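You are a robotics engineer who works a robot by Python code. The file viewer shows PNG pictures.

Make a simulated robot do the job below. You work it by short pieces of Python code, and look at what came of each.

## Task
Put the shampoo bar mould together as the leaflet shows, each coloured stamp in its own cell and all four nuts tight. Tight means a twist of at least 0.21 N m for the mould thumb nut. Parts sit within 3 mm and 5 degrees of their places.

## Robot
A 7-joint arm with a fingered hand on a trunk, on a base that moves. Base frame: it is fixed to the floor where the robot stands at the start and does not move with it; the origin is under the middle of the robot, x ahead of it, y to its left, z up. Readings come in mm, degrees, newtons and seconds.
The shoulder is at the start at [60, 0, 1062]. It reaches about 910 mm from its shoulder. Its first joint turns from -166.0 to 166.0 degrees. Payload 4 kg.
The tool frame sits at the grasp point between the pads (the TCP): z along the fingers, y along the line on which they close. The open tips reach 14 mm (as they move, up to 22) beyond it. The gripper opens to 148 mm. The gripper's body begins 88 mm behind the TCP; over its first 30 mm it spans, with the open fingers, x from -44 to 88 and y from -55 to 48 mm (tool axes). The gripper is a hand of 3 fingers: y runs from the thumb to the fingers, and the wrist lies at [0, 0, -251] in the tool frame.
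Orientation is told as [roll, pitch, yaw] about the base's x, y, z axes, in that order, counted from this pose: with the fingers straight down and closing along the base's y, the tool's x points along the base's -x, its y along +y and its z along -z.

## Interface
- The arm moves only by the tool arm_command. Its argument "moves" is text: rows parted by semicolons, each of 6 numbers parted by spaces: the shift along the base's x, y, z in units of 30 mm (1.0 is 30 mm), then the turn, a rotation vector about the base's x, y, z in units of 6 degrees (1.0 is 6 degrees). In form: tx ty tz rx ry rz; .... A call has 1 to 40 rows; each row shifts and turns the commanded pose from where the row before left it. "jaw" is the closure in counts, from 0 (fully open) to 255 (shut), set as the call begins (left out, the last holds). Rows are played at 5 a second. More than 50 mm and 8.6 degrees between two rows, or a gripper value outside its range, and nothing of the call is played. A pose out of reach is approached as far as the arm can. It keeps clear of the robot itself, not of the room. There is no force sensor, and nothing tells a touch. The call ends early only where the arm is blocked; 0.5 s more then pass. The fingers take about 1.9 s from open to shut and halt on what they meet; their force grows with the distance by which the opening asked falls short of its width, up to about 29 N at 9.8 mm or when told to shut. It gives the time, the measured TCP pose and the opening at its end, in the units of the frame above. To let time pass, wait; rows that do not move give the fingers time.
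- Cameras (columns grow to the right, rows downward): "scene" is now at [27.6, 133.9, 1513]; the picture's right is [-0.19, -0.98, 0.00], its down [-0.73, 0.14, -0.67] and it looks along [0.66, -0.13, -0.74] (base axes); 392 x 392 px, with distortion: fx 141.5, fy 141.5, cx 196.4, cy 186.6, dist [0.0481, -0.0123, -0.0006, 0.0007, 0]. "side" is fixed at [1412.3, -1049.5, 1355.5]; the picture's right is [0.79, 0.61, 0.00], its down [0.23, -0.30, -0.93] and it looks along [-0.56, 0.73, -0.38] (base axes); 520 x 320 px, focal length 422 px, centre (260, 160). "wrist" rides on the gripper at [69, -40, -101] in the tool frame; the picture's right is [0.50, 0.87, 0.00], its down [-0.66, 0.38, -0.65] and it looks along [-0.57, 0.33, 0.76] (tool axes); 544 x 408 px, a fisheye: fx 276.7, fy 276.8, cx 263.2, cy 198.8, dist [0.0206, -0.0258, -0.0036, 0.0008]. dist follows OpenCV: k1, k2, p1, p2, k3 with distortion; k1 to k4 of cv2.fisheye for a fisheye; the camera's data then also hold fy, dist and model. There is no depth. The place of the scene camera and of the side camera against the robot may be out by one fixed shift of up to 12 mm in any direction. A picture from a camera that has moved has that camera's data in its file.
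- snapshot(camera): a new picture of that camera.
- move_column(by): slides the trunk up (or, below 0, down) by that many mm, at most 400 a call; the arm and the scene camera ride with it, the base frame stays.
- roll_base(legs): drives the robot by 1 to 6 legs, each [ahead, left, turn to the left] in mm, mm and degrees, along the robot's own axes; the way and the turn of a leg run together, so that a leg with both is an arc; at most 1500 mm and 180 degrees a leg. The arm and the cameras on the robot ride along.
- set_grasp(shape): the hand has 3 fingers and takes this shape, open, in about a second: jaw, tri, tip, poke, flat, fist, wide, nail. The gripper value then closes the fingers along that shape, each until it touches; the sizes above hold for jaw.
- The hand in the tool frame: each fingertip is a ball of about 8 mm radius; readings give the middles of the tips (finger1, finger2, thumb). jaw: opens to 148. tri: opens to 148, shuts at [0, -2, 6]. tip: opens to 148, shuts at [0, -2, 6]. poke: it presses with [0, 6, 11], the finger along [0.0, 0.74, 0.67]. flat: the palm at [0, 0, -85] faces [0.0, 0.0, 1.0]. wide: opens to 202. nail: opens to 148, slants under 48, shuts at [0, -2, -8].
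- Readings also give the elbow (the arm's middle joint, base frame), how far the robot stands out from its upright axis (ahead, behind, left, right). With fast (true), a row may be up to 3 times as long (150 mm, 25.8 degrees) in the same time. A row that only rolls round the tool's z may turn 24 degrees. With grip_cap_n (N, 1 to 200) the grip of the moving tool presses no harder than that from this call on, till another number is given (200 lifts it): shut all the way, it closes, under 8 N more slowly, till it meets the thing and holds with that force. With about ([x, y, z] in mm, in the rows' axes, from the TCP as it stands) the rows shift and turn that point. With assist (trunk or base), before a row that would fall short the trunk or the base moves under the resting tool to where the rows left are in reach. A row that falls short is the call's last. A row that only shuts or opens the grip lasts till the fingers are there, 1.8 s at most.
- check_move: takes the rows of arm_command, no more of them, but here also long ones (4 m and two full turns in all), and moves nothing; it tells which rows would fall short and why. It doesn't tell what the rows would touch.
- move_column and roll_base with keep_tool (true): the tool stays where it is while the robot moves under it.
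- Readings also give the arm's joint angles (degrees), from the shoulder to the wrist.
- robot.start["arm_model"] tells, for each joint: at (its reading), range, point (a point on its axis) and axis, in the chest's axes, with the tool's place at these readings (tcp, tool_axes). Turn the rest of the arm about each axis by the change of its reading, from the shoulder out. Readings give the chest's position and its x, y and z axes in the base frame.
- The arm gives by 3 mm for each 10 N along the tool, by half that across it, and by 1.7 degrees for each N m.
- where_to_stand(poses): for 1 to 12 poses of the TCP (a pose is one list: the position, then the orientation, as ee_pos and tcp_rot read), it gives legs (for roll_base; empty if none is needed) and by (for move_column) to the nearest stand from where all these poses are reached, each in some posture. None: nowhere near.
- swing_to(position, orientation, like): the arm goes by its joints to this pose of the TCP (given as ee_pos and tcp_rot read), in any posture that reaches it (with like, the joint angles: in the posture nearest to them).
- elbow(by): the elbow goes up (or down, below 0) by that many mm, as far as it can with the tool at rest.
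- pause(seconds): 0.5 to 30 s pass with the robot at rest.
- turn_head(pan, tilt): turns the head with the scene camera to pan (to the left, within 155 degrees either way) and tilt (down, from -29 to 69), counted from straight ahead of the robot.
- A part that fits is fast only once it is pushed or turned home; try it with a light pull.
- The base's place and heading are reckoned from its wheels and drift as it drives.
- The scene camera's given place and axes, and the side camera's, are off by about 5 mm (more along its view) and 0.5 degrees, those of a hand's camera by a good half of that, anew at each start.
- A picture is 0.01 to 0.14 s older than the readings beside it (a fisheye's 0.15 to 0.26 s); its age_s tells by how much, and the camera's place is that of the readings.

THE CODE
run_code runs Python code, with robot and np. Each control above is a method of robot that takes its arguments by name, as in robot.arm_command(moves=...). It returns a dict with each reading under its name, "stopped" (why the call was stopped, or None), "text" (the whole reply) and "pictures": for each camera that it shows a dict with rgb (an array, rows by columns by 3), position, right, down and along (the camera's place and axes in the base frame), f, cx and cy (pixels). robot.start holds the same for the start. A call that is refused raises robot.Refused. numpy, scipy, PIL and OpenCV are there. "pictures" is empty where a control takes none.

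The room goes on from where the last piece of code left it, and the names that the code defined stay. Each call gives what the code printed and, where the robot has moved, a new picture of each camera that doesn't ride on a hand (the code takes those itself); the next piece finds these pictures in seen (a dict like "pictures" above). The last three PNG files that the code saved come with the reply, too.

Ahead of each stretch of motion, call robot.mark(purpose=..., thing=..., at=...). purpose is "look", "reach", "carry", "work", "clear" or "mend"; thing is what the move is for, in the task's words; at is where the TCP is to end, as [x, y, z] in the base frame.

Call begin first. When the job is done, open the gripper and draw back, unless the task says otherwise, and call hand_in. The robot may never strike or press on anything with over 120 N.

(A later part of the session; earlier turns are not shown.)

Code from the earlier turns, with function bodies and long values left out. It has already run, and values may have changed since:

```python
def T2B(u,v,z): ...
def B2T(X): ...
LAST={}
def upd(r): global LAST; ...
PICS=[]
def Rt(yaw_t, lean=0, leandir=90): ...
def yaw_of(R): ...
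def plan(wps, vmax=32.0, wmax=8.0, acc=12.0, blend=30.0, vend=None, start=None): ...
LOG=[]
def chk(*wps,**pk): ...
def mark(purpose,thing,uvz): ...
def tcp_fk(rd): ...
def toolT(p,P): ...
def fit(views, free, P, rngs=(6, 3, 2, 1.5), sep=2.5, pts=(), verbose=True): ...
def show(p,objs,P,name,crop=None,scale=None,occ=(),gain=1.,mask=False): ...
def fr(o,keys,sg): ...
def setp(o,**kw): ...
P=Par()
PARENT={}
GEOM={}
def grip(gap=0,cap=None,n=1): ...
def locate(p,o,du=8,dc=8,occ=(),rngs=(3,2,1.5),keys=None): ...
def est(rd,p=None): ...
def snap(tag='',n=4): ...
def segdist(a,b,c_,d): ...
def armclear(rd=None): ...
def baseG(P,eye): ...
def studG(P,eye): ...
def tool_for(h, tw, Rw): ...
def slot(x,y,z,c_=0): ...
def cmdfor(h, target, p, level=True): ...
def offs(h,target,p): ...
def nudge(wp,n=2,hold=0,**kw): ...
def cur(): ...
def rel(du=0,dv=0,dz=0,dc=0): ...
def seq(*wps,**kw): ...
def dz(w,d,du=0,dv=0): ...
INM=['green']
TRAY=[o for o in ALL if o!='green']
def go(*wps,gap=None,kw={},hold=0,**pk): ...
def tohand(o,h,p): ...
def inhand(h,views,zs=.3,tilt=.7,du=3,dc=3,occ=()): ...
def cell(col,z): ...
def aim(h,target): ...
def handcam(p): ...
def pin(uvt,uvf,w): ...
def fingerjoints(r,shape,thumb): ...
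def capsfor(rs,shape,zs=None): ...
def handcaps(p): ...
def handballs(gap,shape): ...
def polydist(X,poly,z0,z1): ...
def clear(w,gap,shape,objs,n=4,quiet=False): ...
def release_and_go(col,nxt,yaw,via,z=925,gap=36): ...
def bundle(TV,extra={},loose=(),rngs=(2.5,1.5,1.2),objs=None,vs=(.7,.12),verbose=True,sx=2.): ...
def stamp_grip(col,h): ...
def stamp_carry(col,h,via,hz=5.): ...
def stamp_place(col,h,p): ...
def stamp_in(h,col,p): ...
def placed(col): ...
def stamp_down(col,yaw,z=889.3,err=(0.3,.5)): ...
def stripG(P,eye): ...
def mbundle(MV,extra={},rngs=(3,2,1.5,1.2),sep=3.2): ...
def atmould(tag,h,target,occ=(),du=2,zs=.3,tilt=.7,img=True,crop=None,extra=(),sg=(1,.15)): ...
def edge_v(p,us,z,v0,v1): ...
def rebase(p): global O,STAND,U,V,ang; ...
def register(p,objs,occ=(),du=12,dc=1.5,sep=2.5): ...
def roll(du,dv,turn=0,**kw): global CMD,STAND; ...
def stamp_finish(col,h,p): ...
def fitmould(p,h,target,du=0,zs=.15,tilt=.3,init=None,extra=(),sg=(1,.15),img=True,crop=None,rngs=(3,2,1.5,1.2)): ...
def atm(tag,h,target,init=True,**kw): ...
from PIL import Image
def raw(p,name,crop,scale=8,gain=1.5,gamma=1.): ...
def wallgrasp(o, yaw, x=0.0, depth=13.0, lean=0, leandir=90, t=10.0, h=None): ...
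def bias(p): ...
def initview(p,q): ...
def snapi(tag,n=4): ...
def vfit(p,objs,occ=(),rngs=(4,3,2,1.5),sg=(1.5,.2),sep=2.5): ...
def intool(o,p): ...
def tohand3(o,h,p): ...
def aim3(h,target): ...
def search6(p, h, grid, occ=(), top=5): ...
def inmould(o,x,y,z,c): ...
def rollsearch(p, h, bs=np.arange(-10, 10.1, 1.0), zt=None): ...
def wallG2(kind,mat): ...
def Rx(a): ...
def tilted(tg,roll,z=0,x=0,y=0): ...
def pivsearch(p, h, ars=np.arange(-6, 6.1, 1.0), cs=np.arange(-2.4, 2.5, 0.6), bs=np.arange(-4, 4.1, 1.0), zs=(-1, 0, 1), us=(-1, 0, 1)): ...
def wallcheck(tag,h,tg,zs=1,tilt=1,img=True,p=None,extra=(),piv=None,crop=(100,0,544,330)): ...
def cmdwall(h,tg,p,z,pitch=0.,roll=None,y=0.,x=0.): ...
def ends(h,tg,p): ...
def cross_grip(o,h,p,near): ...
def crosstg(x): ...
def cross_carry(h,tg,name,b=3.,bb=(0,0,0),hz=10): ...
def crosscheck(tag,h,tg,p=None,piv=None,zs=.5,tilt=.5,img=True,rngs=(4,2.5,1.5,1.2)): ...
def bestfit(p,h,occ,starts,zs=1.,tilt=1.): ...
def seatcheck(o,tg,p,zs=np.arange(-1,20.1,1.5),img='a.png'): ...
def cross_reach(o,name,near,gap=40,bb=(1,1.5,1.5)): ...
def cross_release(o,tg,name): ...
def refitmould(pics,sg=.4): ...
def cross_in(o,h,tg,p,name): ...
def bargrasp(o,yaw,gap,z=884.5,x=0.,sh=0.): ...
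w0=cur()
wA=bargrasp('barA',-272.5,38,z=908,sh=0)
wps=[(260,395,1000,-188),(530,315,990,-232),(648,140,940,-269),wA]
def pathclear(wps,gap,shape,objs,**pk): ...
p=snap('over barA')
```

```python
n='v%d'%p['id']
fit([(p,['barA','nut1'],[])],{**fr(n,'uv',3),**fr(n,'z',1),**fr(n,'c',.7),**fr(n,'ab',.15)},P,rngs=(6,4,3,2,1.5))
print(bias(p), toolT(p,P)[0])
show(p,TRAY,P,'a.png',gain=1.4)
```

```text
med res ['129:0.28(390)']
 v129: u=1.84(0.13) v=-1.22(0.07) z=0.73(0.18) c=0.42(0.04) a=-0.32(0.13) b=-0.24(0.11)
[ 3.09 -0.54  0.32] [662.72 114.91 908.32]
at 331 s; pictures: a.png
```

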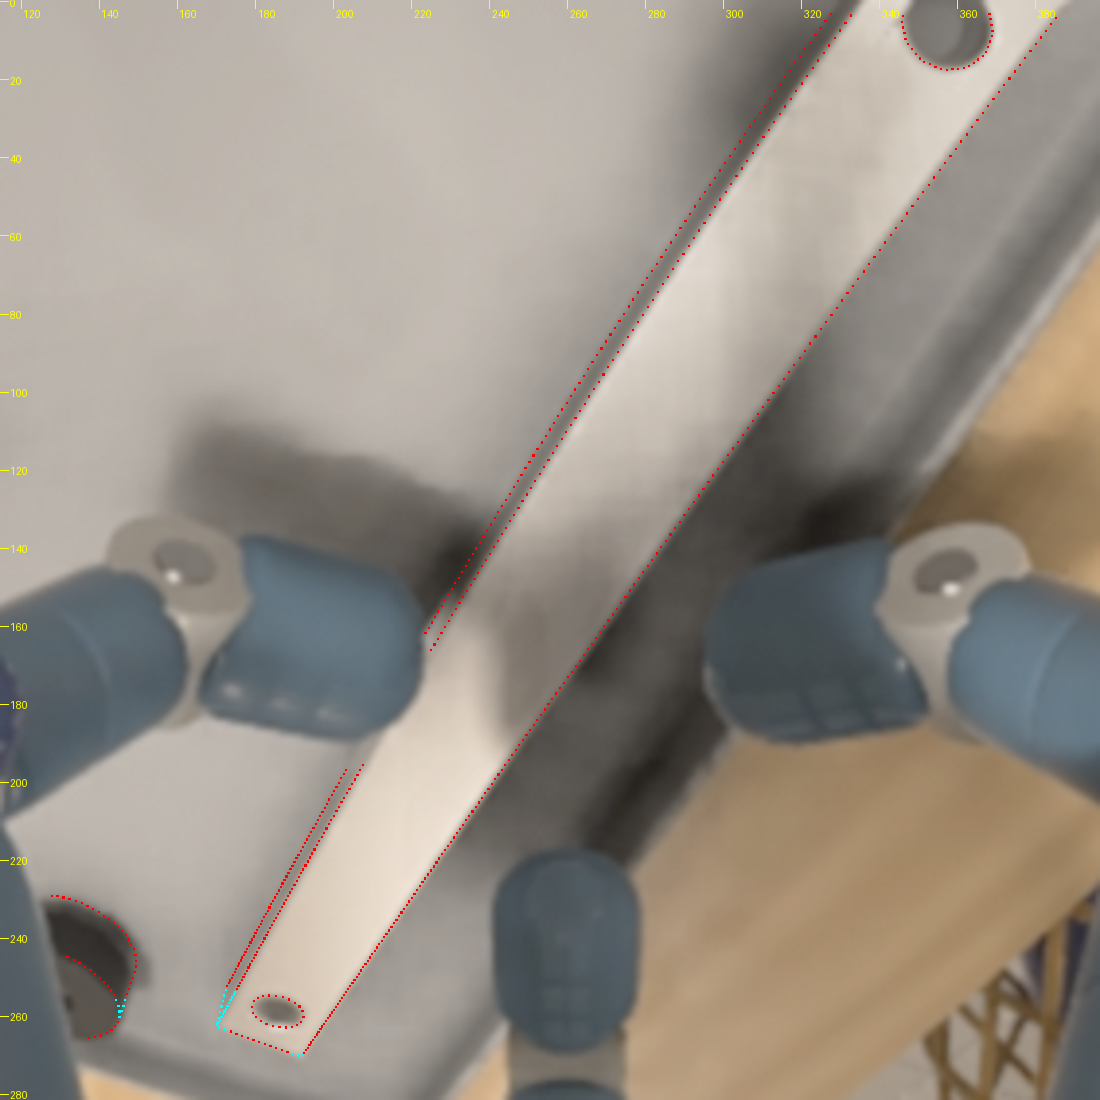

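```python
b=np.array([2.6,-0.7,0.2]); Y=Rt(-272.9)
real=[(659.7,116.6,902),(659.7,117.2,896),(659.7,117.4,892),(659.8,118.6,889.5),(659.9,121,887),(660.1,123.5,885),(660.1,124.8,884.1)]
for r_ in real: clear((*r_,Y),38,'nail',['barA'],n=2)
seq(*[(*(np.array(r_)-b),Y) for r_ in real+[real[-1]]*2])
p=snapi('at barA')
locate(p,'barA',du=10,dc=3)
show(p,TRAY,P,'a.png',gain=1.4)
t,R=toolT(p,P); print(t, (P['barA.u'],P['barA.v'],P['barA.c']))
```

```text
clear [(9.5, 'rim', 'f0.2'), (11.9, 'barA', 'f1.2')]
   clear [(4.5, 'rim', 'f0.2'), (6.6, 'barA', 'f1.2')]
   clear [(1.1, 'rim', 'f0.2'), (3.5, 'barA', 'f1.2')]
   clear [(-0.5, 'rim', 'f0.2'), (1.0, 'barA', 'f1.2')]
   clear [(-2.4, 'barA', 'f1.2'), (-1.0, 'rim', 'f0.2')]
   clear [(-5.5, 'barA', 'f1.2'), (-0.6, 'rim', 'f0.1')]
   clear [(-7.0, 'barA', 'f1.2'), (-0.1, 'rim', 'f0.1')]
t 332.9 cmd [657.5 125.5 883.9] yaw 87.1 err [ 0.2  0.1 -1. ] [-0.01 -0.2  -0.  ] gap 38.0 q [8.8, 55.3, -61.6, 121.1, 68.5, 50.9, 86.5]  
  pic 130 at barA n 5 track err [ 1.3 -0.6 -0.7] [ 0.01 -0.16  0.01]
search barA 0.6 [1. 5.] 0.0
med res ['130:0.30(431)']
 barA: u=660.92(0.08) v=127.30(0.02) c=-2.40(0.02)
[660.6  123.7  883.94] (660.9213251335595, 127.29702909467244, -2.3960070428415188)
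at 333 s; pictures: scene, side, a.png
```

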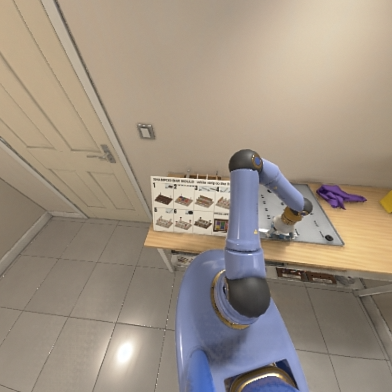

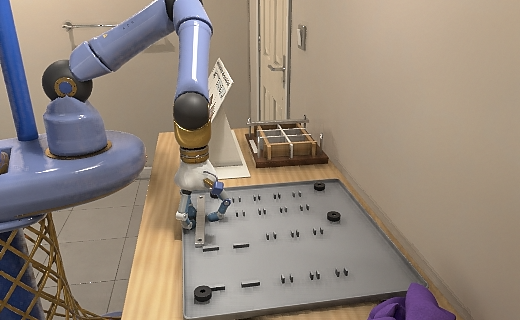

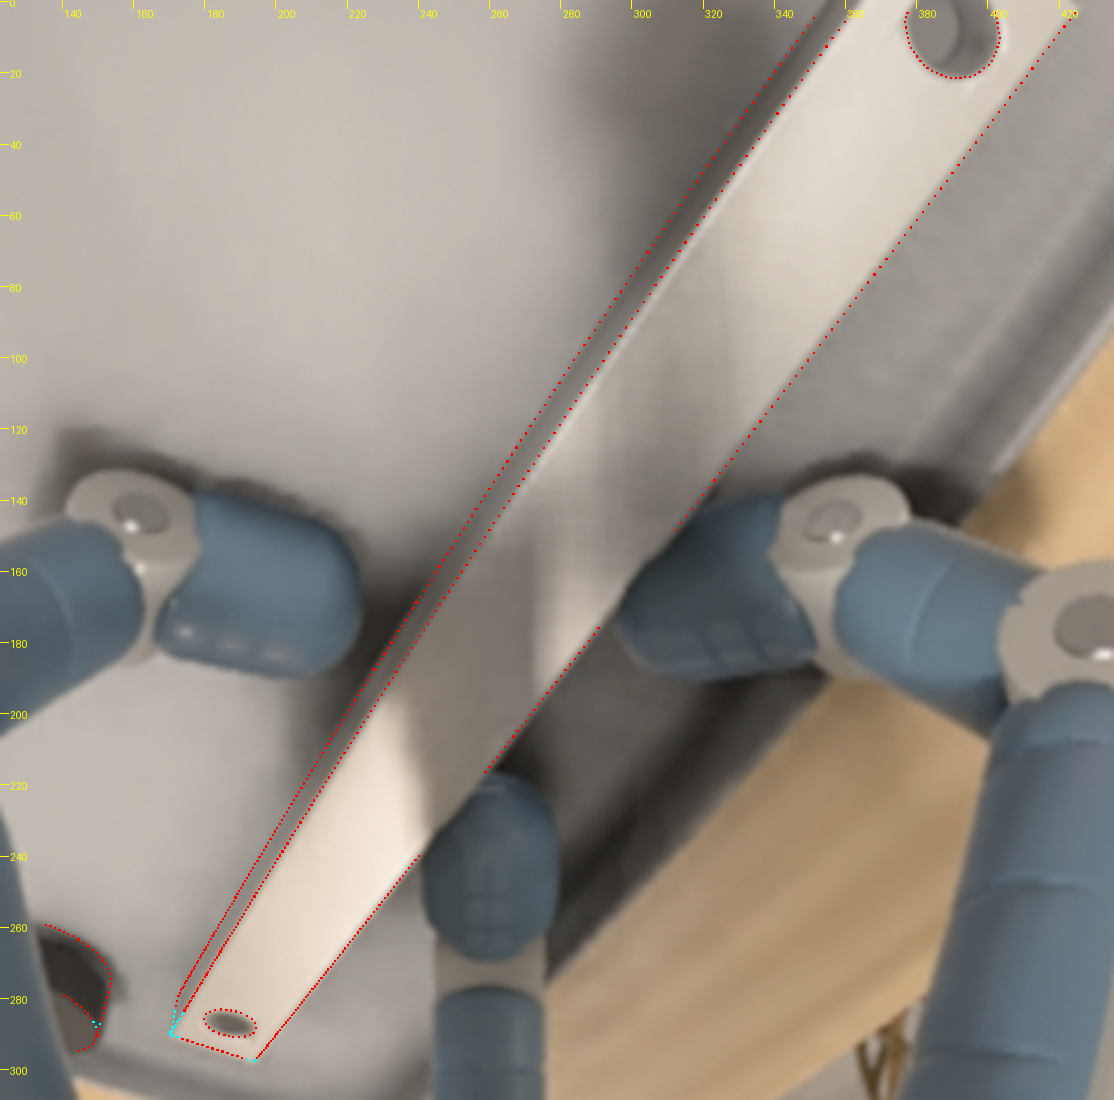

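```python
grip(0,14,n=4)
r=upd(robot.pause(seconds=1.0)); print(r['fingertips'])
mark('carry','clamp bar (right)',(363.5,403,943))
w0=cur()
seq(dz(w0,1.5),dz(w0,4),dz(w0,8),dz(w0,13),dz(w0,17),dz(w0,17),dz(w0,17))
p=snapi('barA lifted')
PARENT['hbA']='tool'; GEOM['hbA']=GEOM['barA']; setp('hbA',u=9.1,v=0.3,z=-2.3,a=0.5,b=-2.,c=-90.5)
inhand('hbA',[p],zs=.4,tilt=1.0,du=3,dc=4)
print(LAST['fingertips'])
show(p,['hbA','nut1'],P,'a.png',gain=1.4)
```

```text
t 334.2 cmd [657.5 125.5 883.9] yaw 87.1 err [ 1.3 -0.3 -0.1] [ 0.  0. -0.] gap 24.5 q [8.9, 55.2, -61.6, 121.2, 68.5, 51.0, 86.4]  
   tips [[19.1, 11.3, -8.3], [-12.2, 8.1, -8.4], [-0.2, -23.7, -8.1]]
[[8.9, 8.6, -12.2], [-6.5, 8.8, -9.9], [-0.1, -20.7, -8.6]]
t 336.8 cmd [657.5 125.5 900.9] yaw 87.1 err [ 0.  -0.4 -0.5] [-0.01 -0.1  -0.1 ] gap 17.5 q [7.5, 53.5, -63.8, 121.3, 66.0, 52.2, 88.0]  
  pic 131 barA lifted n 5 track err [ 0.8 -0.9 -1.3] [ 0.08 -0.09 -0.1 ]
search hbA 0.55 [-2.5 -1. ] 2.0
med res ['131:0.18(343)']
 hbA: u=8.22(0.08) v=1.82(0.63) c=-89.37(0.06) z=-3.55(0.18) a=2.07(0.17) b=-4.12(0.27)
[[9.8, 7.1, -11.1], [-6.5, 7.6, -9.6], [0.0, -22.5, -8.1]]
at 337 s; pictures: scene, side, a.png
```

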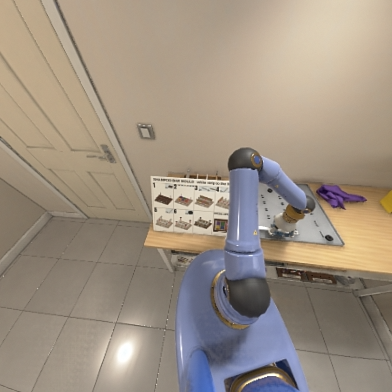

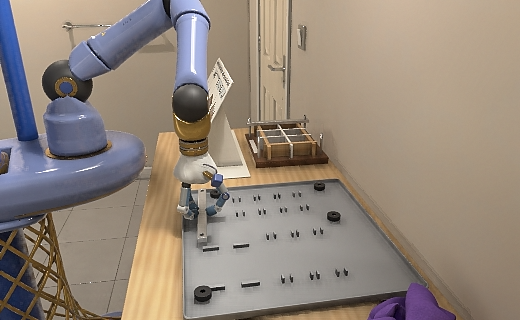

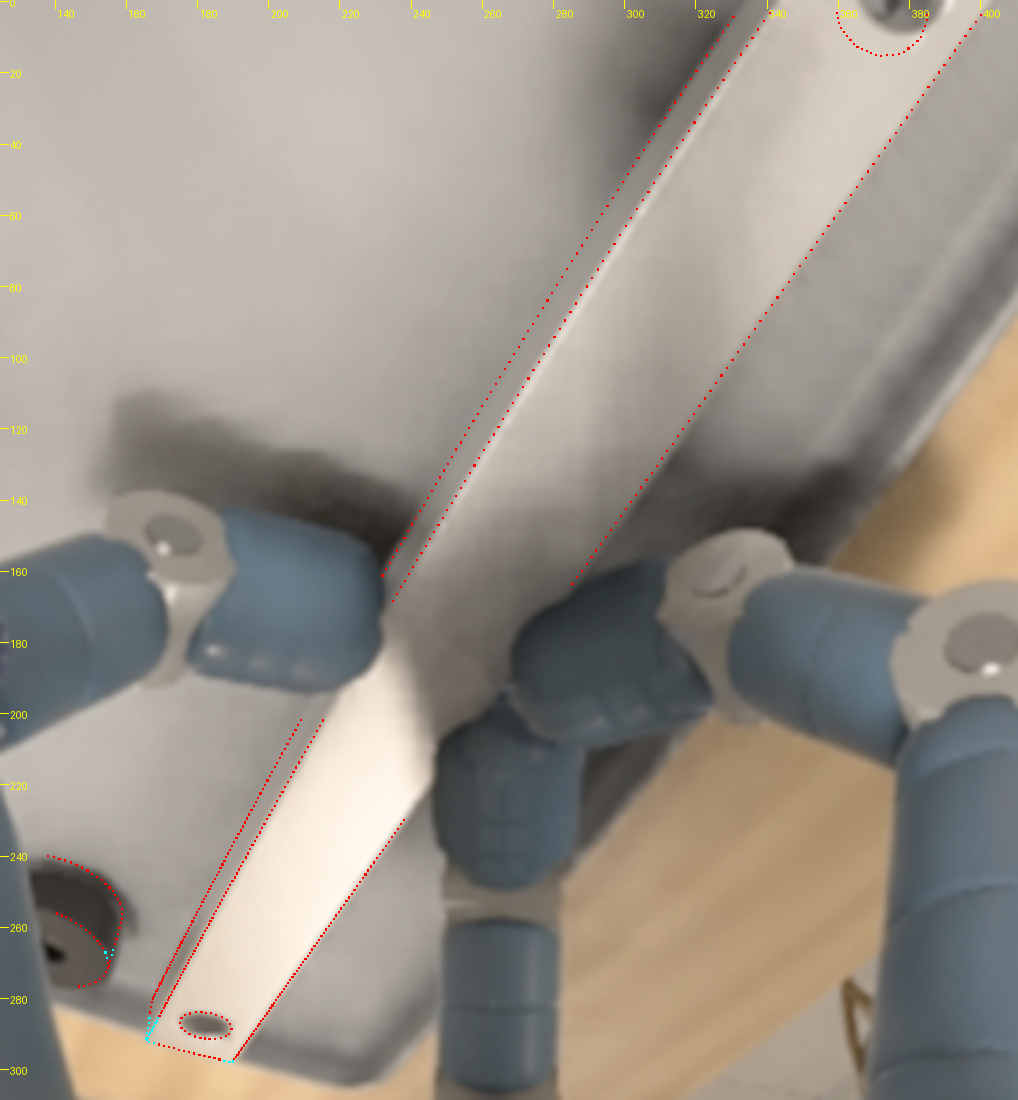

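```python
p1=p
setp('hbA',u=8.2,v=-1.5,z=-2.8,a=1.5,b=-3.,c=-89.5)
fit([(p,['hbA'],[])],{**fr('hbA','uvc',2),**fr('hbA','z',1),**fr('hbA','ab',1.5)},P,rngs=(5,3,2,1.5,1.2))
show(p,['hbA','nut1'],P,'a.png',gain=1.4)
```

```text
med res ['131:0.21(352)']
 hbA: u=8.36(0.07) v=-1.35(0.15) c=-89.57(0.04) z=-3.31(0.17) a=2.65(0.12) b=-4.18(0.27)
at 337 s; pictures: a.png
```

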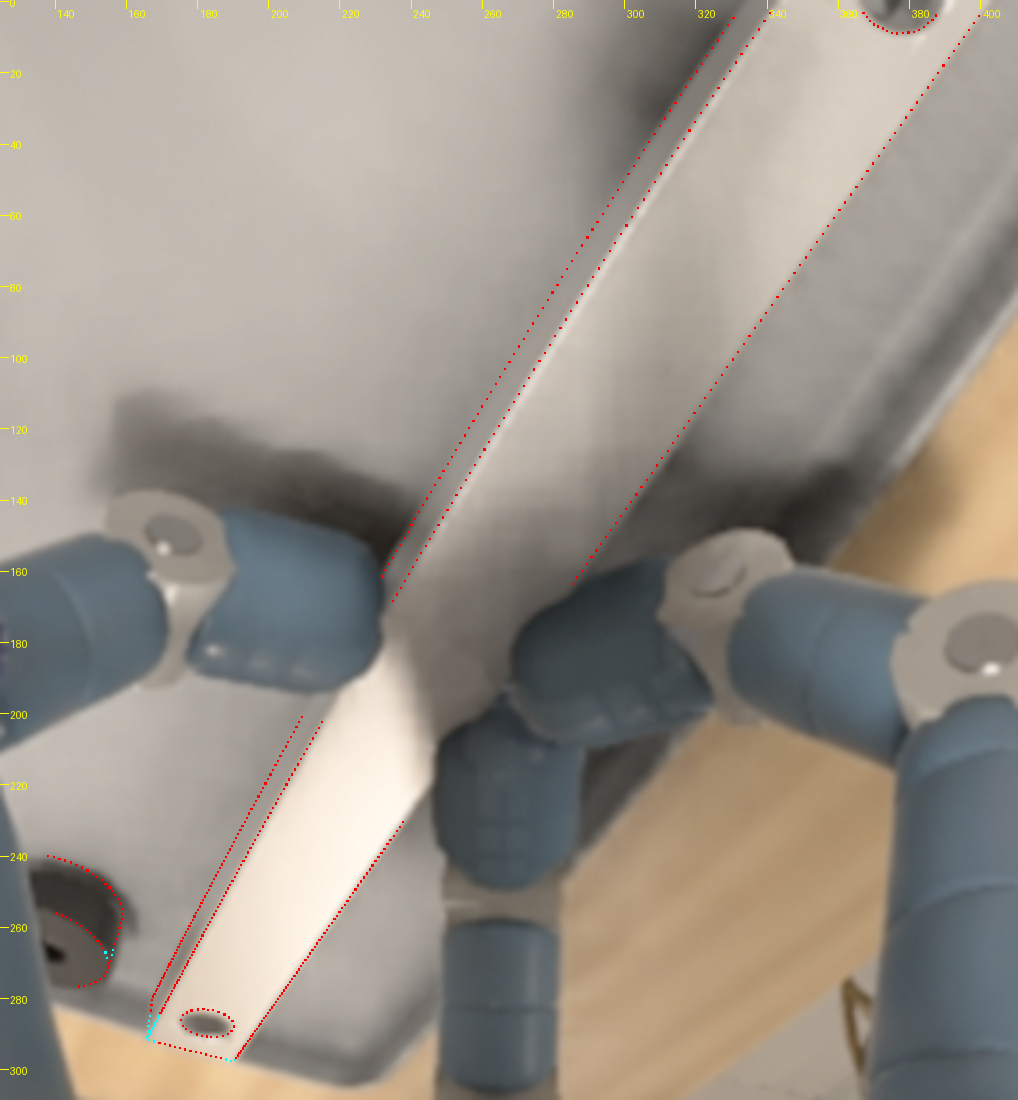

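```python
r=upd(robot.pause(seconds=1.0)); print(r['fingertips'])
p=snapi('barA after 1 s')
fit([(p,['hbA'],[])],{**fr('hbA','uvc',2),**fr('hbA','z',1),**fr('hbA','ab',1.5)},P,rngs=(3,2,1.5,1.2))
show(p,['hbA','nut1'],P,'a.png',gain=1.4)
d=np.abs(p['rgb'].astype(float)-p1['rgb'].astype(float)).mean(2); Image.fromarray(np.clip(d*8,0,255).astype(np.uint8)).resize((1088,816)).save('b.png')
```

```text
[[10.9, 7.3, -12.5], [-6.5, 7.6, -9.6], [0.0, -22.5, -8.1]]
  pic 132 barA after 1 s n 5 track err [ 0.9 -1.  -1.5] [ 0.04 -0.09 -0.09]
med res ['132:0.20(344)']
 hbA: u=8.34(0.07) v=-1.26(0.16) c=-89.45(0.04) z=-3.42(0.17) a=3.20(0.12) b=-4.24(0.27)
at 338 s; pictures: scene, side, a.png, b.png
```

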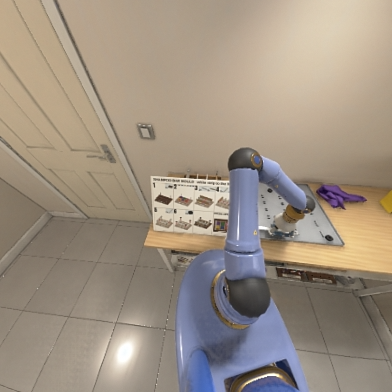

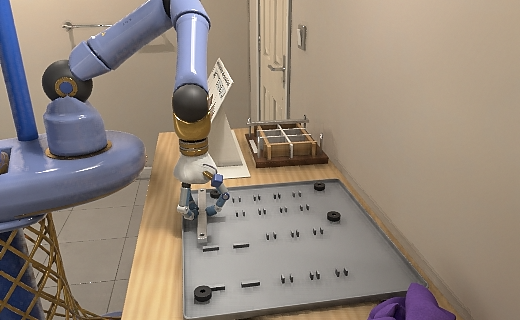

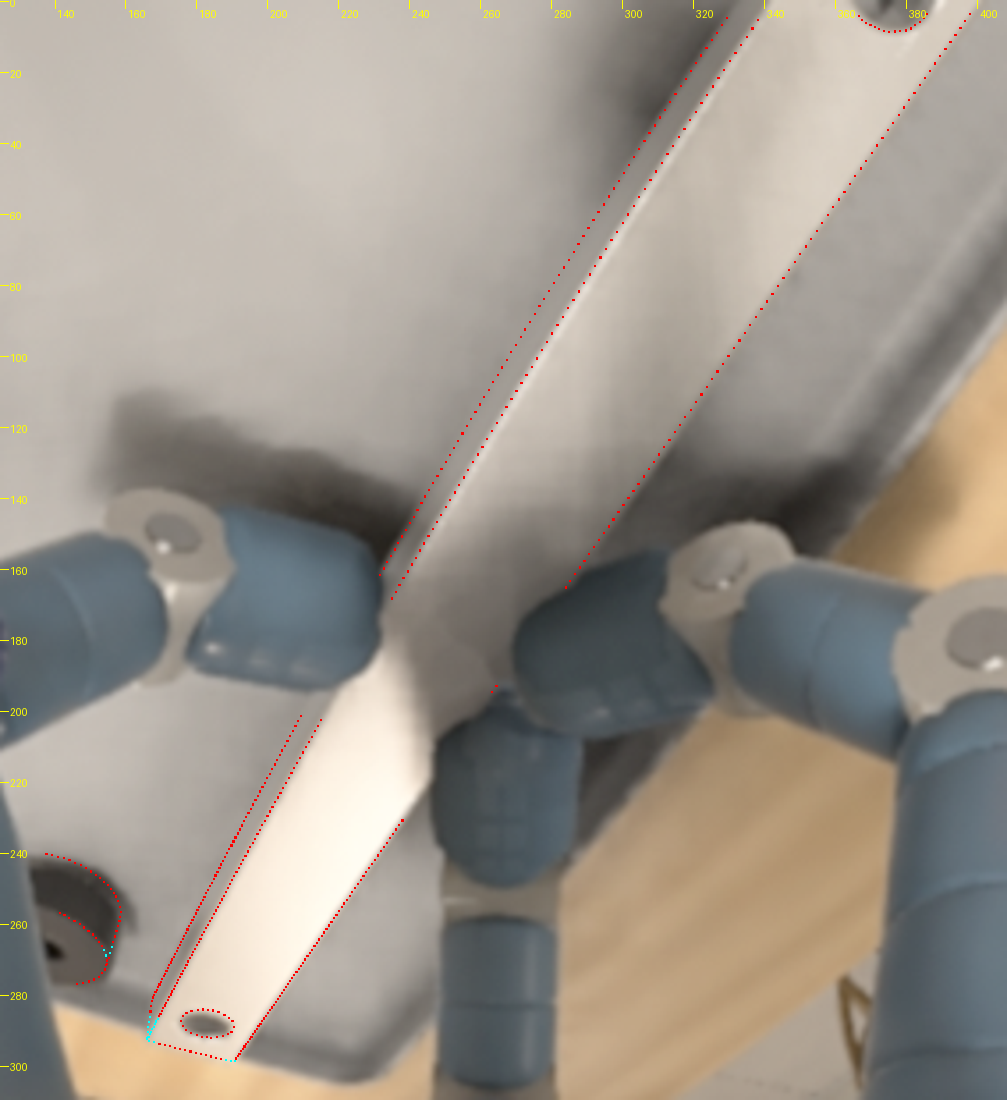

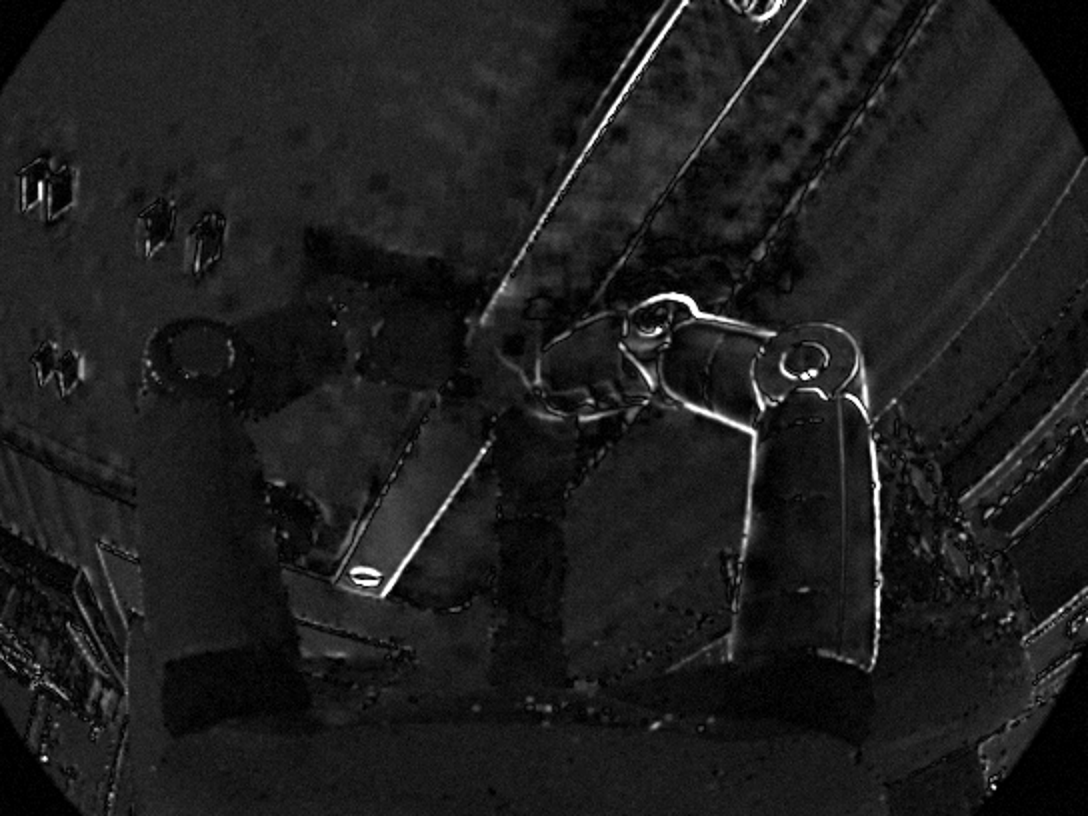

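```python
for c_,r in LOG[-26:]:
    print(round(r['t'],1),B2T(c_[0]).round(1),'%.1f'%yaw_of(c_[1]),(B2T(r['ee_pos'])-B2T(c_[0])).round(1),(B2T(tcp_fk(r)[0])-B2T(c_[0])).round(1),r['finger_gap'],r['fingertips'])
raw(p,'a.png',(140,110,400,280),5,1.6,.8)
raw(PICS[122],'b.png',(140,110,400,280),5,1.6,.8)
```

```text
283.2 [614.2 222.8 919.2] -89.1 [ 1.6 -1.4 -0.2] [ 1.2 -2.1  0.5] 15.6 [[7.2, 6.5, 2.8], [-5.8, 6.0, 3.2], [0.6, -14.8, 4.9]]
288.5 [348.5 403.7 984.2] 0.4 [-0.9 -1.4  1.1] [1.1 0.7 1.1] 15.3 [[7.3, 6.3, 2.4], [-6.5, 5.4, 1.8], [0.4, -15.1, 5.1]]
290.1 [348.1 404.  961.4] -0.6 [ 1.1 -1.   1.5] [ 2.5 -0.2  0.7] 15.3 [[7.3, 6.3, 2.4], [-6.5, 5.4, 1.8], [0.4, -15.1, 5.1]]
291.4 [347.3 404.2 954.3] -0.8 [ 1.  -0.9  1.8] [1.6 0.5 1.7] 14.9 [[6.8, 4.6, 3.2], [-6.4, 6.1, 3.1], [0.4, -15.1, 5.1]]
293.0 [347.3 404.2 954.3] -0.8 [ 1.1 -1.   1.4] [ 1.8 -0.1  1. ] 30.9 [[19.2, 10.8, 6.6], [-20.2, 11.2, 5.9], [0.0, -23.4, 6.2]]
298.6 [845.3 306.4 950.5] 180.0 [-0.7  0.   1.3] [1.9 0.6 1. ] 30.3 [[19.2, 10.8, 6.6], [-20.2, 11.2, 5.9], [0.0, -23.4, 6.2]]
301.9 [845.3 306.4 914.5] 180.0 [ 0.4 -0.1  0.5] [2.1 1.  1.1] 45.1 [[22.0, 13.0, -8.8], [-22.5, 12.8, -8.8], [-0.3, -32.9, -3.8]]
303.6 [844.8 309.7 883.9] -180.0 [ 1.8 -0.3 -0. ] [ 2.5  0.7 -0.1] 39.6 [[24.0, 13.8, -8.8], [-24.3, 13.7, -7.5], [0.0, -28.5, -7.6]]
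304.7 [844.8 309.7 883.9] -180.0 [ 2.2 -0.4 -0.2] [ 2.4  1.  -0.1] 25.9 [[15.2, 9.5, -8.0], [-16.1, 9.9, -7.7], [0.1, -23.7, -9.0]]
306.0 [844.8 309.7 909.9] -180.0 [1.5 0.9 0.1] [ 2.3  1.5 -0.7] 17.3 [[8.6, 8.3, -8.9], [-11.1, 7.3, -11.1], [0.1, -21.2, -8.2]]
307.0 [844.8 309.7 893.4] -180.0 [1.3 0.5 0.3] [ 0.9 -0.9 -0.2] 16.9 [[8.6, 8.3, -8.9], [-10.5, 6.4, -10.6], [0.1, -21.2, -8.2]]
308.4 [844.8 309.7 893.4] -180.0 [ 1.6  0.2 -0. ] [ 1.2 -1.5 -0.7] 39.1 [[23.7, 14.0, -8.1], [-24.2, 12.7, -9.5], [0.0, -28.0, -8.5]]
309.4 [845.6 305.  884.2] -178.2 [ 1.5 -1.5  0.2] [ 0.9 -1.6 -0.6] 39.4 [[23.7, 14.0, -8.1], [-24.2, 12.7, -9.5], [0.0, -28.0, -8.5]]
310.7 [845.6 305.  884.2] -178.2 [ 1.8 -1.5  0.2] [ 0.9 -0.9 -0.2] 21.3 [[12.4, 7.2, -8.1], [-11.6, 7.1, -8.3], [-0.4, -25.7, -7.9]]
313.1 [845.6 305.  897.2] -178.2 [ 1.3 -1.5 -0.9] [ 1.4 -1.6 -0.4] 12.9 [[5.0, 6.2, -7.6], [-7.4, 6.0, -8.9], [0.2, -23.2, -8.1]]
319.3 [164.6 405.2 976. ] -179.0 [-1.1  0.4 -0.4] [-0.2  0.8 -1.6] 12.8 [[5.0, 6.2, -7.6], [-7.4, 6.0, -8.9], [0.2, -23.2, -8.1]]
320.2 [164.7 404.7 970.4] -179.3 [ 0.   0.3 -0.4] [ 0.3  0.5 -1.2] 12.8 [[5.0, 6.2, -7.6], [-7.4, 6.0, -8.9], [0.2, -23.2, -8.1]]
321.3 [165.4 404.6 963.4] -179.7 [ 0.1 -0.5  1.6] [0.7 1.1 1. ] 12.8 [[5.0, 6.2, -7.6], [-7.4, 6.0, -8.9], [0.2, -23.2, -8.1]]
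322.7 [165.4 404.6 953.4] -179.7 [ 1.  -0.7 -1.2] [ 0.9  0.3 -1. ] 12.8 [[5.0, 6.2, -7.6], [-7.4, 6.0, -8.9], [0.2, -23.2, -8.1]]
324.0 [164.9 405.2 943.4] -179.7 [ 2.  -0.8 -0.3] [ 2.2  0.5 -0.9] 12.8 [[5.0, 6.2, -7.6], [-7.4, 6.0, -8.9], [0.2, -23.2, -8.1]]
325.5 [164.9 405.2 943.4] -179.7 [ 1.8 -0.8 -0.5] [ 1.7  0.4 -0.8] 44.7 [[23.6, 15.0, -7.9], [-23.2, 14.0, -7.2], [-0.6, -31.4, -8.3]]
326.7 [164.9 405.2 981.4] -179.7 [ 1.1  0.8 -0.2] [ 1.3  0.8 -0.8] 40.6 [[23.6, 15.0, -7.9], [-23.2, 14.0, -7.2], [-0.2, -28.3, -8.7]]
331.0 [659.6 115.4 908. ] 87.5 [ 1.1  0.4 -0.2] [ 1.5  1.1 -0.2] 37.2 [[22.7, 12.9, -8.3], [-22.7, 13.2, -7.5], [-0.7, -27.9, -8.3]]
332.9 [657.5 125.5 883.9] 87.1 [ 0.2  0.1 -1. ] [ 1.6 -0.6 -1.2] 38.0 [[22.7, 12.9, -8.3], [-22.7, 13.2, -7.5], [-0.7, -27.9, -8.3]]
334.2 [657.5 125.5 883.9] 87.1 [ 1.3 -0.3 -0.1] [ 1.1 -1.5 -0.9] 24.5 [[19.1, 11.3, -8.3], [-12.2, 8.1, -8.4], [-0.2, -23.7, -8.1]]
336.8 [657.5 125.5 900.9] 87.1 [ 0.  -0.4 -0.5] [ 1.1 -0.7 -1.6] 17.5 [[9.8, 7.1, -11.1], [-6.5, 7.6, -9.6], [0.0, -22.5, -8.1]]
at 338 s; pictures: a.png, b.png
```

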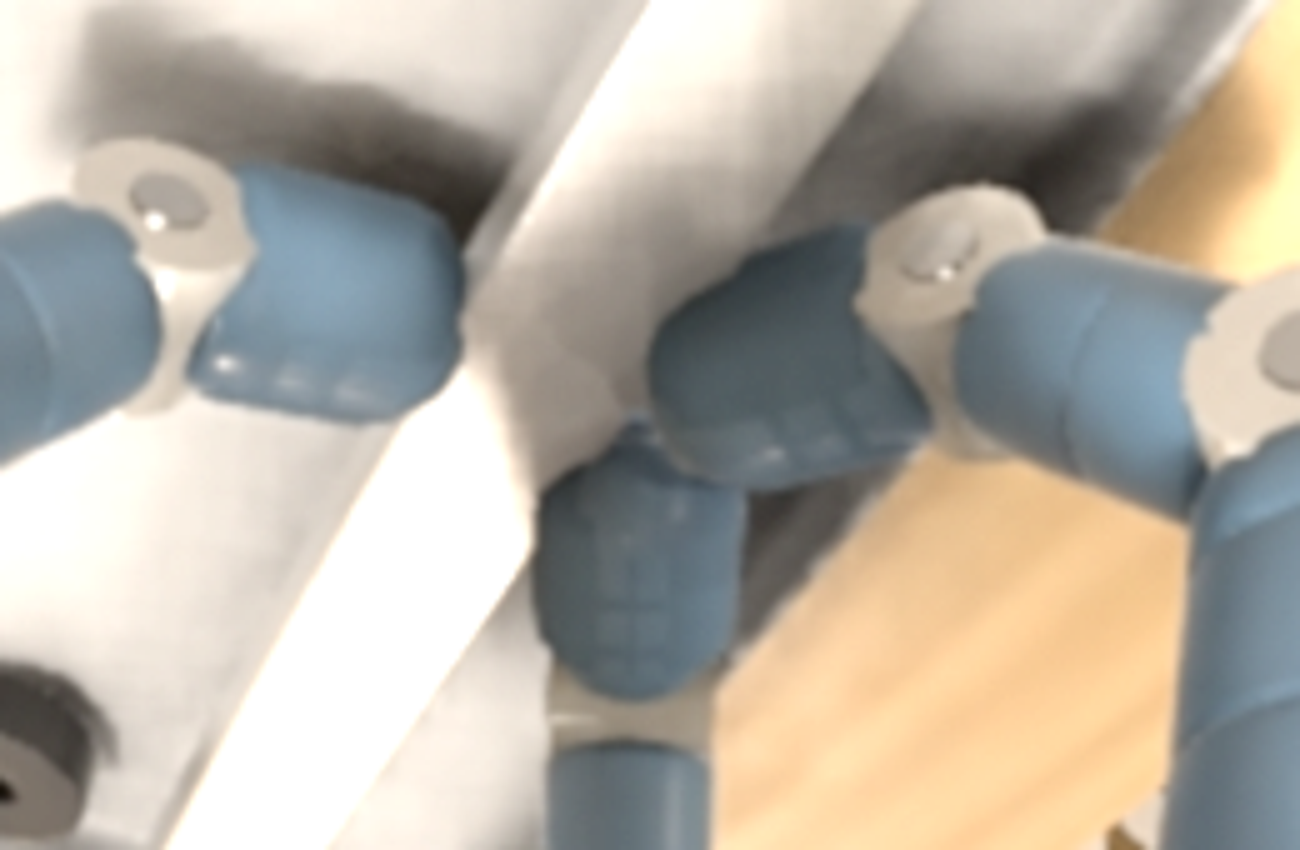

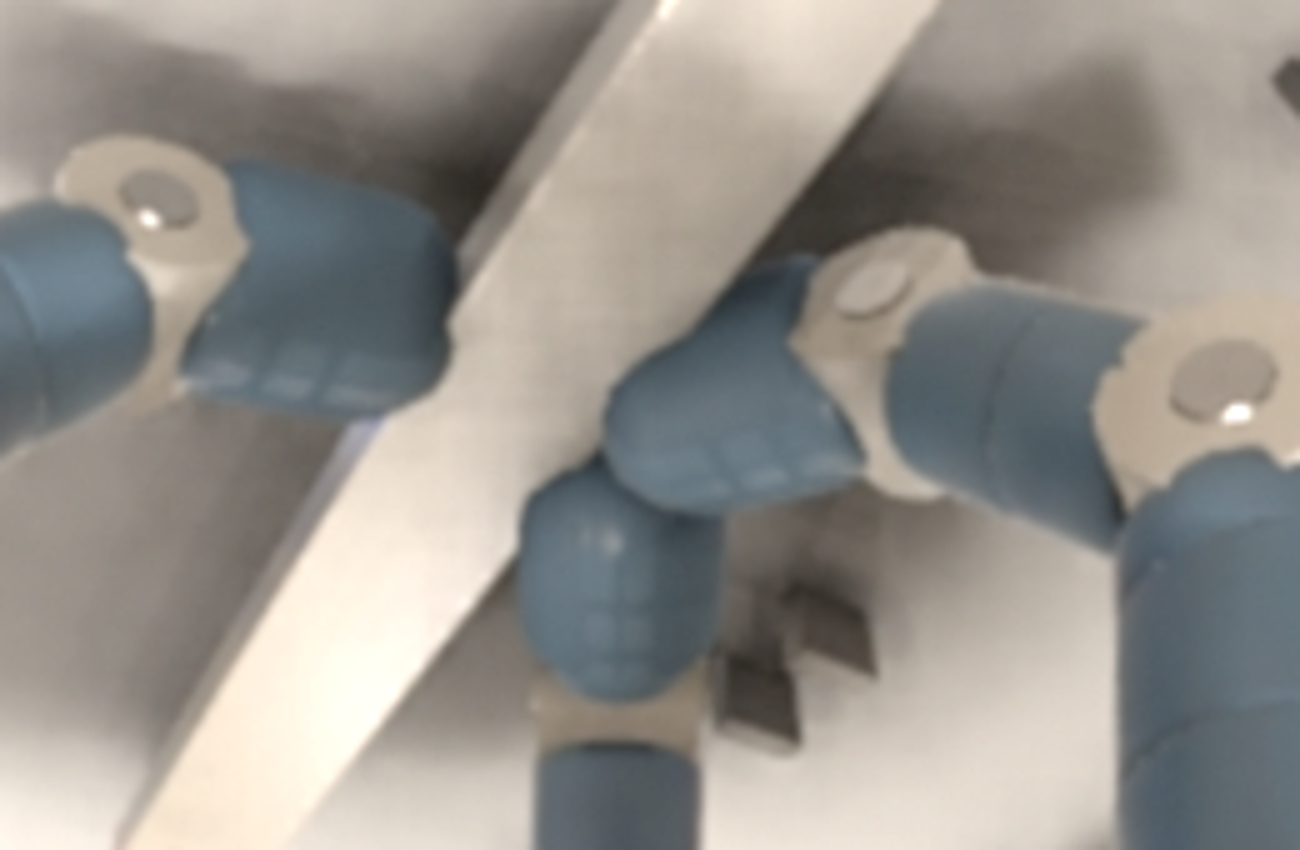

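```python
mark('mend','clamp bar (right)',(656,129.5,884))
w0=cur(); w1=(656.0,129.5,885.6,w0[3])
seq((657,127.5,896,w0[3]),(656.3,129,890.5,w0[3]),(656,129.5,887,w0[3]),w1,w1)
grip(40,n=3)
p=snapi('barA back on tray')
setp('barA',u=660.2,v=136.5,c=-2.0)
locate(p,'barA',du=6,dc=4)
show(p,TRAY,P,'a.png',gain=1.4)
t,R=toolT(p,P); print(t, bias(p),(P['barA.u'],P['barA.v'],P['barA.c']))
```

```text
t 338.9 cmd [656.  129.5 885.6] yaw 87.1 err [-2.2  1.4 -0.3] [-0.1  -0.09 -0.  ] gap 17.3 q [8.3, 55.1, -61.5, 120.7, 68.0, 50.9, 87.7]  
t 340.5 cmd [656.  129.5 885.6] yaw 87.1 err [-2.   1.4  0. ] [-0.01 -0.1  -0.  ] gap 39.8 q [8.4, 55.1, -61.5, 120.7, 68.0, 51.0, 87.7]  
   tips [[23.8, 13.6, -8.5], [-23.7, 15.0, -7.8], [-0.4, -27.8, -7.6]]
  pic 133 barA back on tray n 5 track err [-0.3  0.4 -0.6] [ 0.03 -0.09 -0.07]
search barA 0.6 [-2.  0.] 1.0
med res ['133:0.33(414)']
 barA: u=659.01(0.10) v=136.46(0.02) c=-1.56(0.02)
[657.5  128.67 885.69] [ 1.5  -0.83  0.09] (659.0106310154355, 136.46303692726156, -1.5585614776235444)
at 341 s; pictures: scene, side, a.png
```

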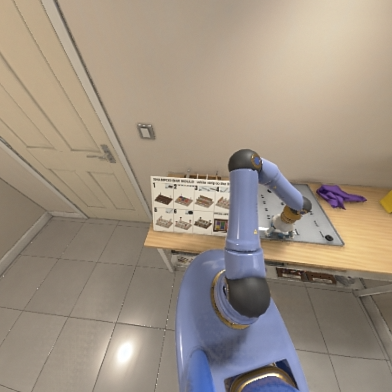

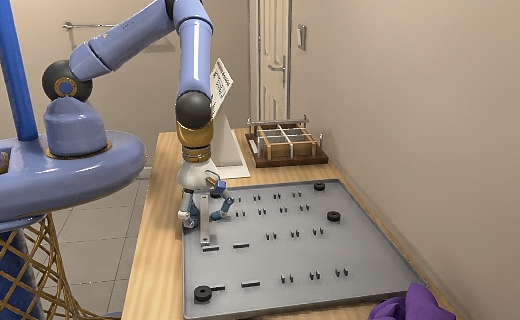

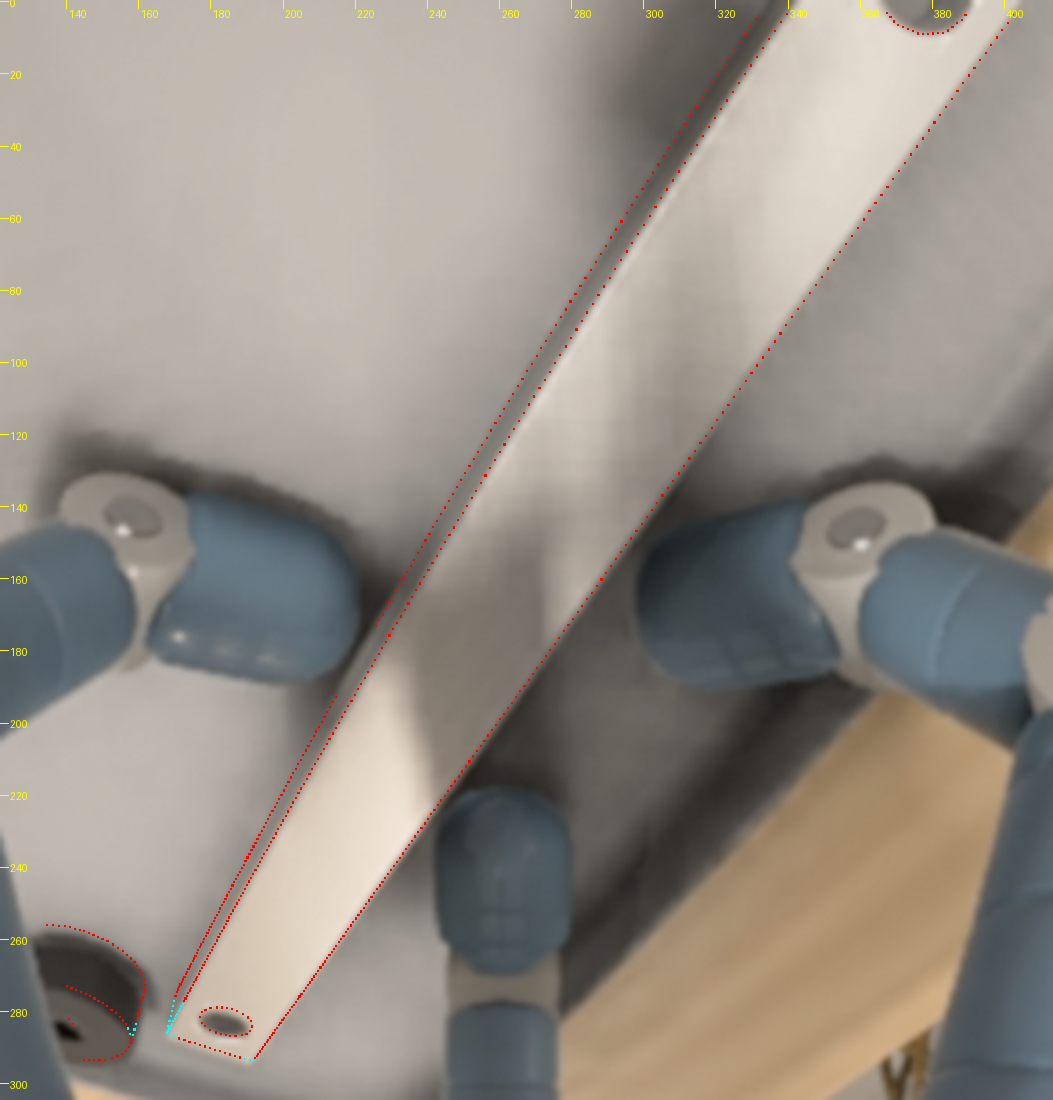

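```python
w=rel(1.3,-0.3,-1.7,1.0)
nudge(w,1,hold=1)
grip(0,14,n=4)
r=upd(robot.pause(seconds=1.0)); print(r['fingertips'],r['finger_gap'])
p=snapi('barA regripped')
setp('hbA',u=9.1,v=0.3,z=-2.3,a=0.8,b=-1.,c=-90.5)
fit([(p,['hbA'],[])],{**fr('hbA','uvc',2),**fr('hbA','z',1),**fr('hbA','ab',1.5)},P,rngs=(5,3,2,1.5,1.2))
show(p,['hbA','nut1'],P,'a.png',gain=1.4)
```

```text
t 341.0 cmd [657.3 129.2 883.9] yaw 88.1 err [ 0.8  0.1 -0.3] [ 0.1 -0.1 -0.1] gap 40.1 q [8.8, 55.1, -61.2, 120.6, 68.0, 50.7, 86.5]  
t 343.2 cmd [657.3 129.2 883.9] yaw 88.1 err [ 0.5  0.2 -0.3] [ 0.1 -0.1  0. ] gap 25.6 q [8.7, 55.1, -61.2, 120.7, 68.1, 50.7, 86.4]  
   tips [[6.2, 1.4, -9.3], [-7.2, 2.1, -10.4], [-0.4, -27.8, -7.6]]
[[4.5, 2.5, -10.5], [-7.2, 2.1, -10.4], [-0.1, -28.7, -8.9]] 25.6
  pic 134 barA regripped n 5 track err [ 0.7 -0.  -0.7] [ 0.05 -0.11  0.02]
med res ['134:0.22(155)']
 hbA: u=10.90(0.10) v=1.00(0.24) c=-90.41(0.09) z=-1.82(0.41) a=0.73(0.28) b=-2.12(0.72)
at 344 s; pictures: scene, side, a.png
```

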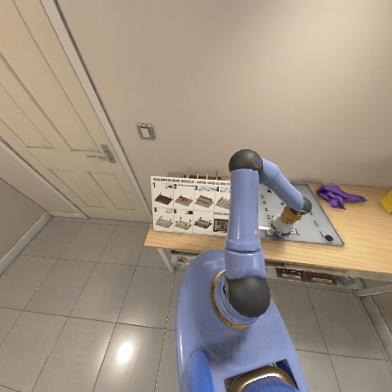

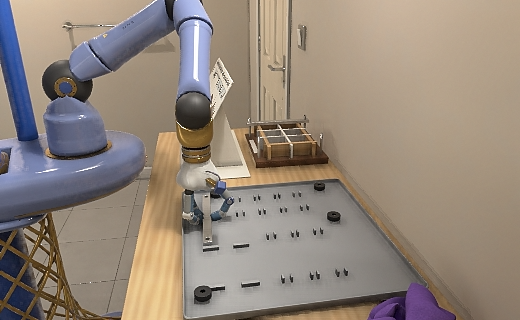

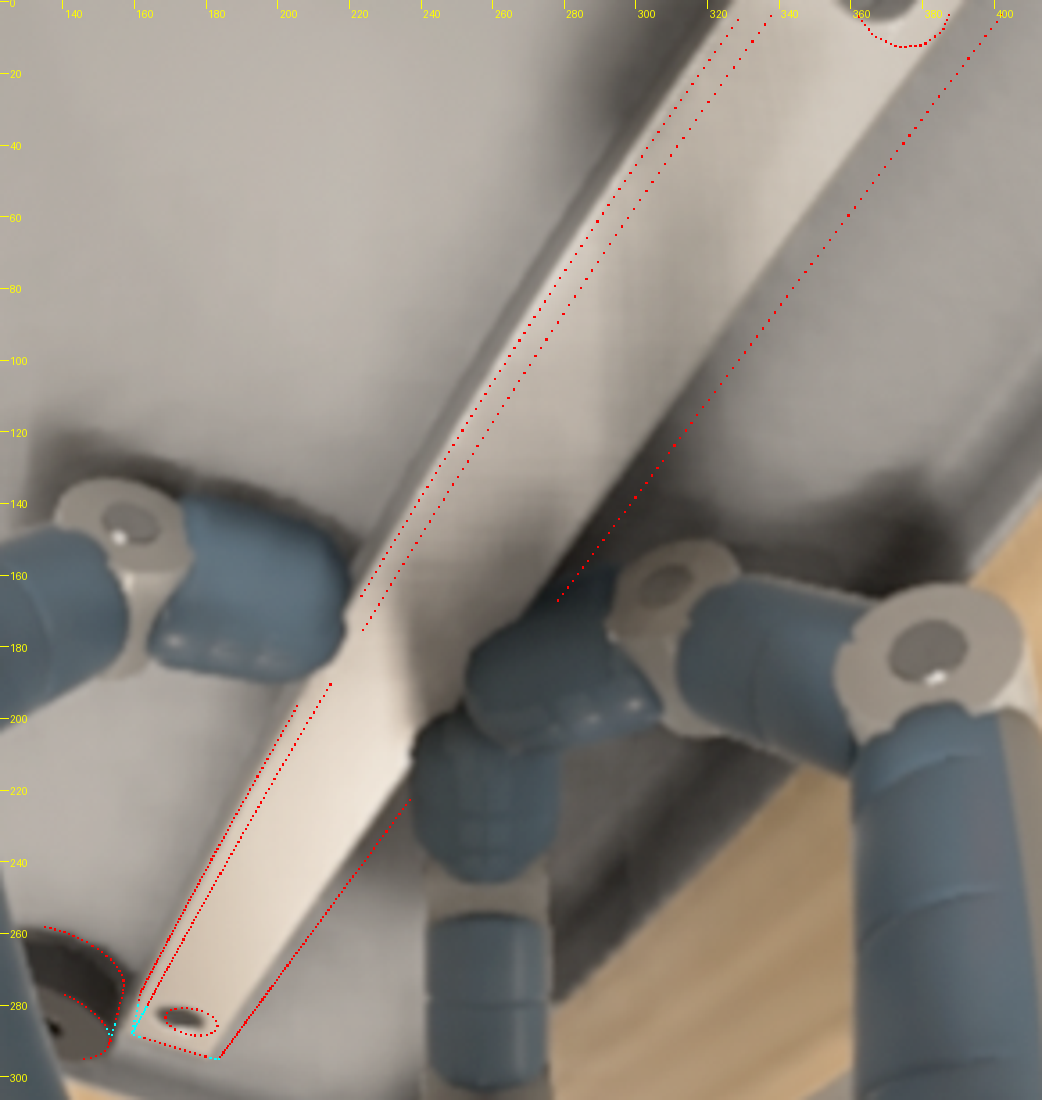

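```python
setp('hbA',u=13.5,v=0.3,z=-2.,a=0.8,b=0.,c=-90.5)
search6(p,'hbA',dict(u=np.arange(-2,2.1,1),b=np.arange(-12,12.1,3),z=[-1,0,1,2],c=[-1,0,1]))
fit([(p,['hbA'],[])],{**fr('hbA','uvc',2),**fr('hbA','z',1),**fr('hbA','ab',2.5)},P,rngs=(3,2,1.5,1.2))
show(p,['hbA','nut1'],P,'a.png',gain=1.4)
raw(p,'b.png',(140,110,400,280),5,1.6,.8)
```

```text
0.669 {'u': np.float64(-2.0), 'b': np.float64(9.0), 'z': np.float64(-1.0), 'c': np.float64(1.0)}
0.669 {'u': np.float64(-2.0), 'b': np.float64(12.0), 'z': np.float64(0.0), 'c': np.float64(1.0)}
0.65 {'u': np.float64(-2.0), 'b': np.float64(12.0), 'z': np.float64(-1.0), 'c': np.float64(1.0)}
0.648 {'u': np.float64(-2.0), 'b': np.float64(12.0), 'z': np.float64(1.0), 'c': np.float64(1.0)}
0.646 {'u': np.float64(-2.0), 'b': np.float64(9.0), 'z': np.float64(0.0), 'c': np.float64(1.0)}
med res ['134:0.18(354)']
 hbA: u=13.94(0.06) v=0.64(0.13) c=-89.99(0.05) z=-2.64(0.17) a=0.96(0.13) b=-3.95(0.26)
at 344 s; pictures: a.png, b.png
```

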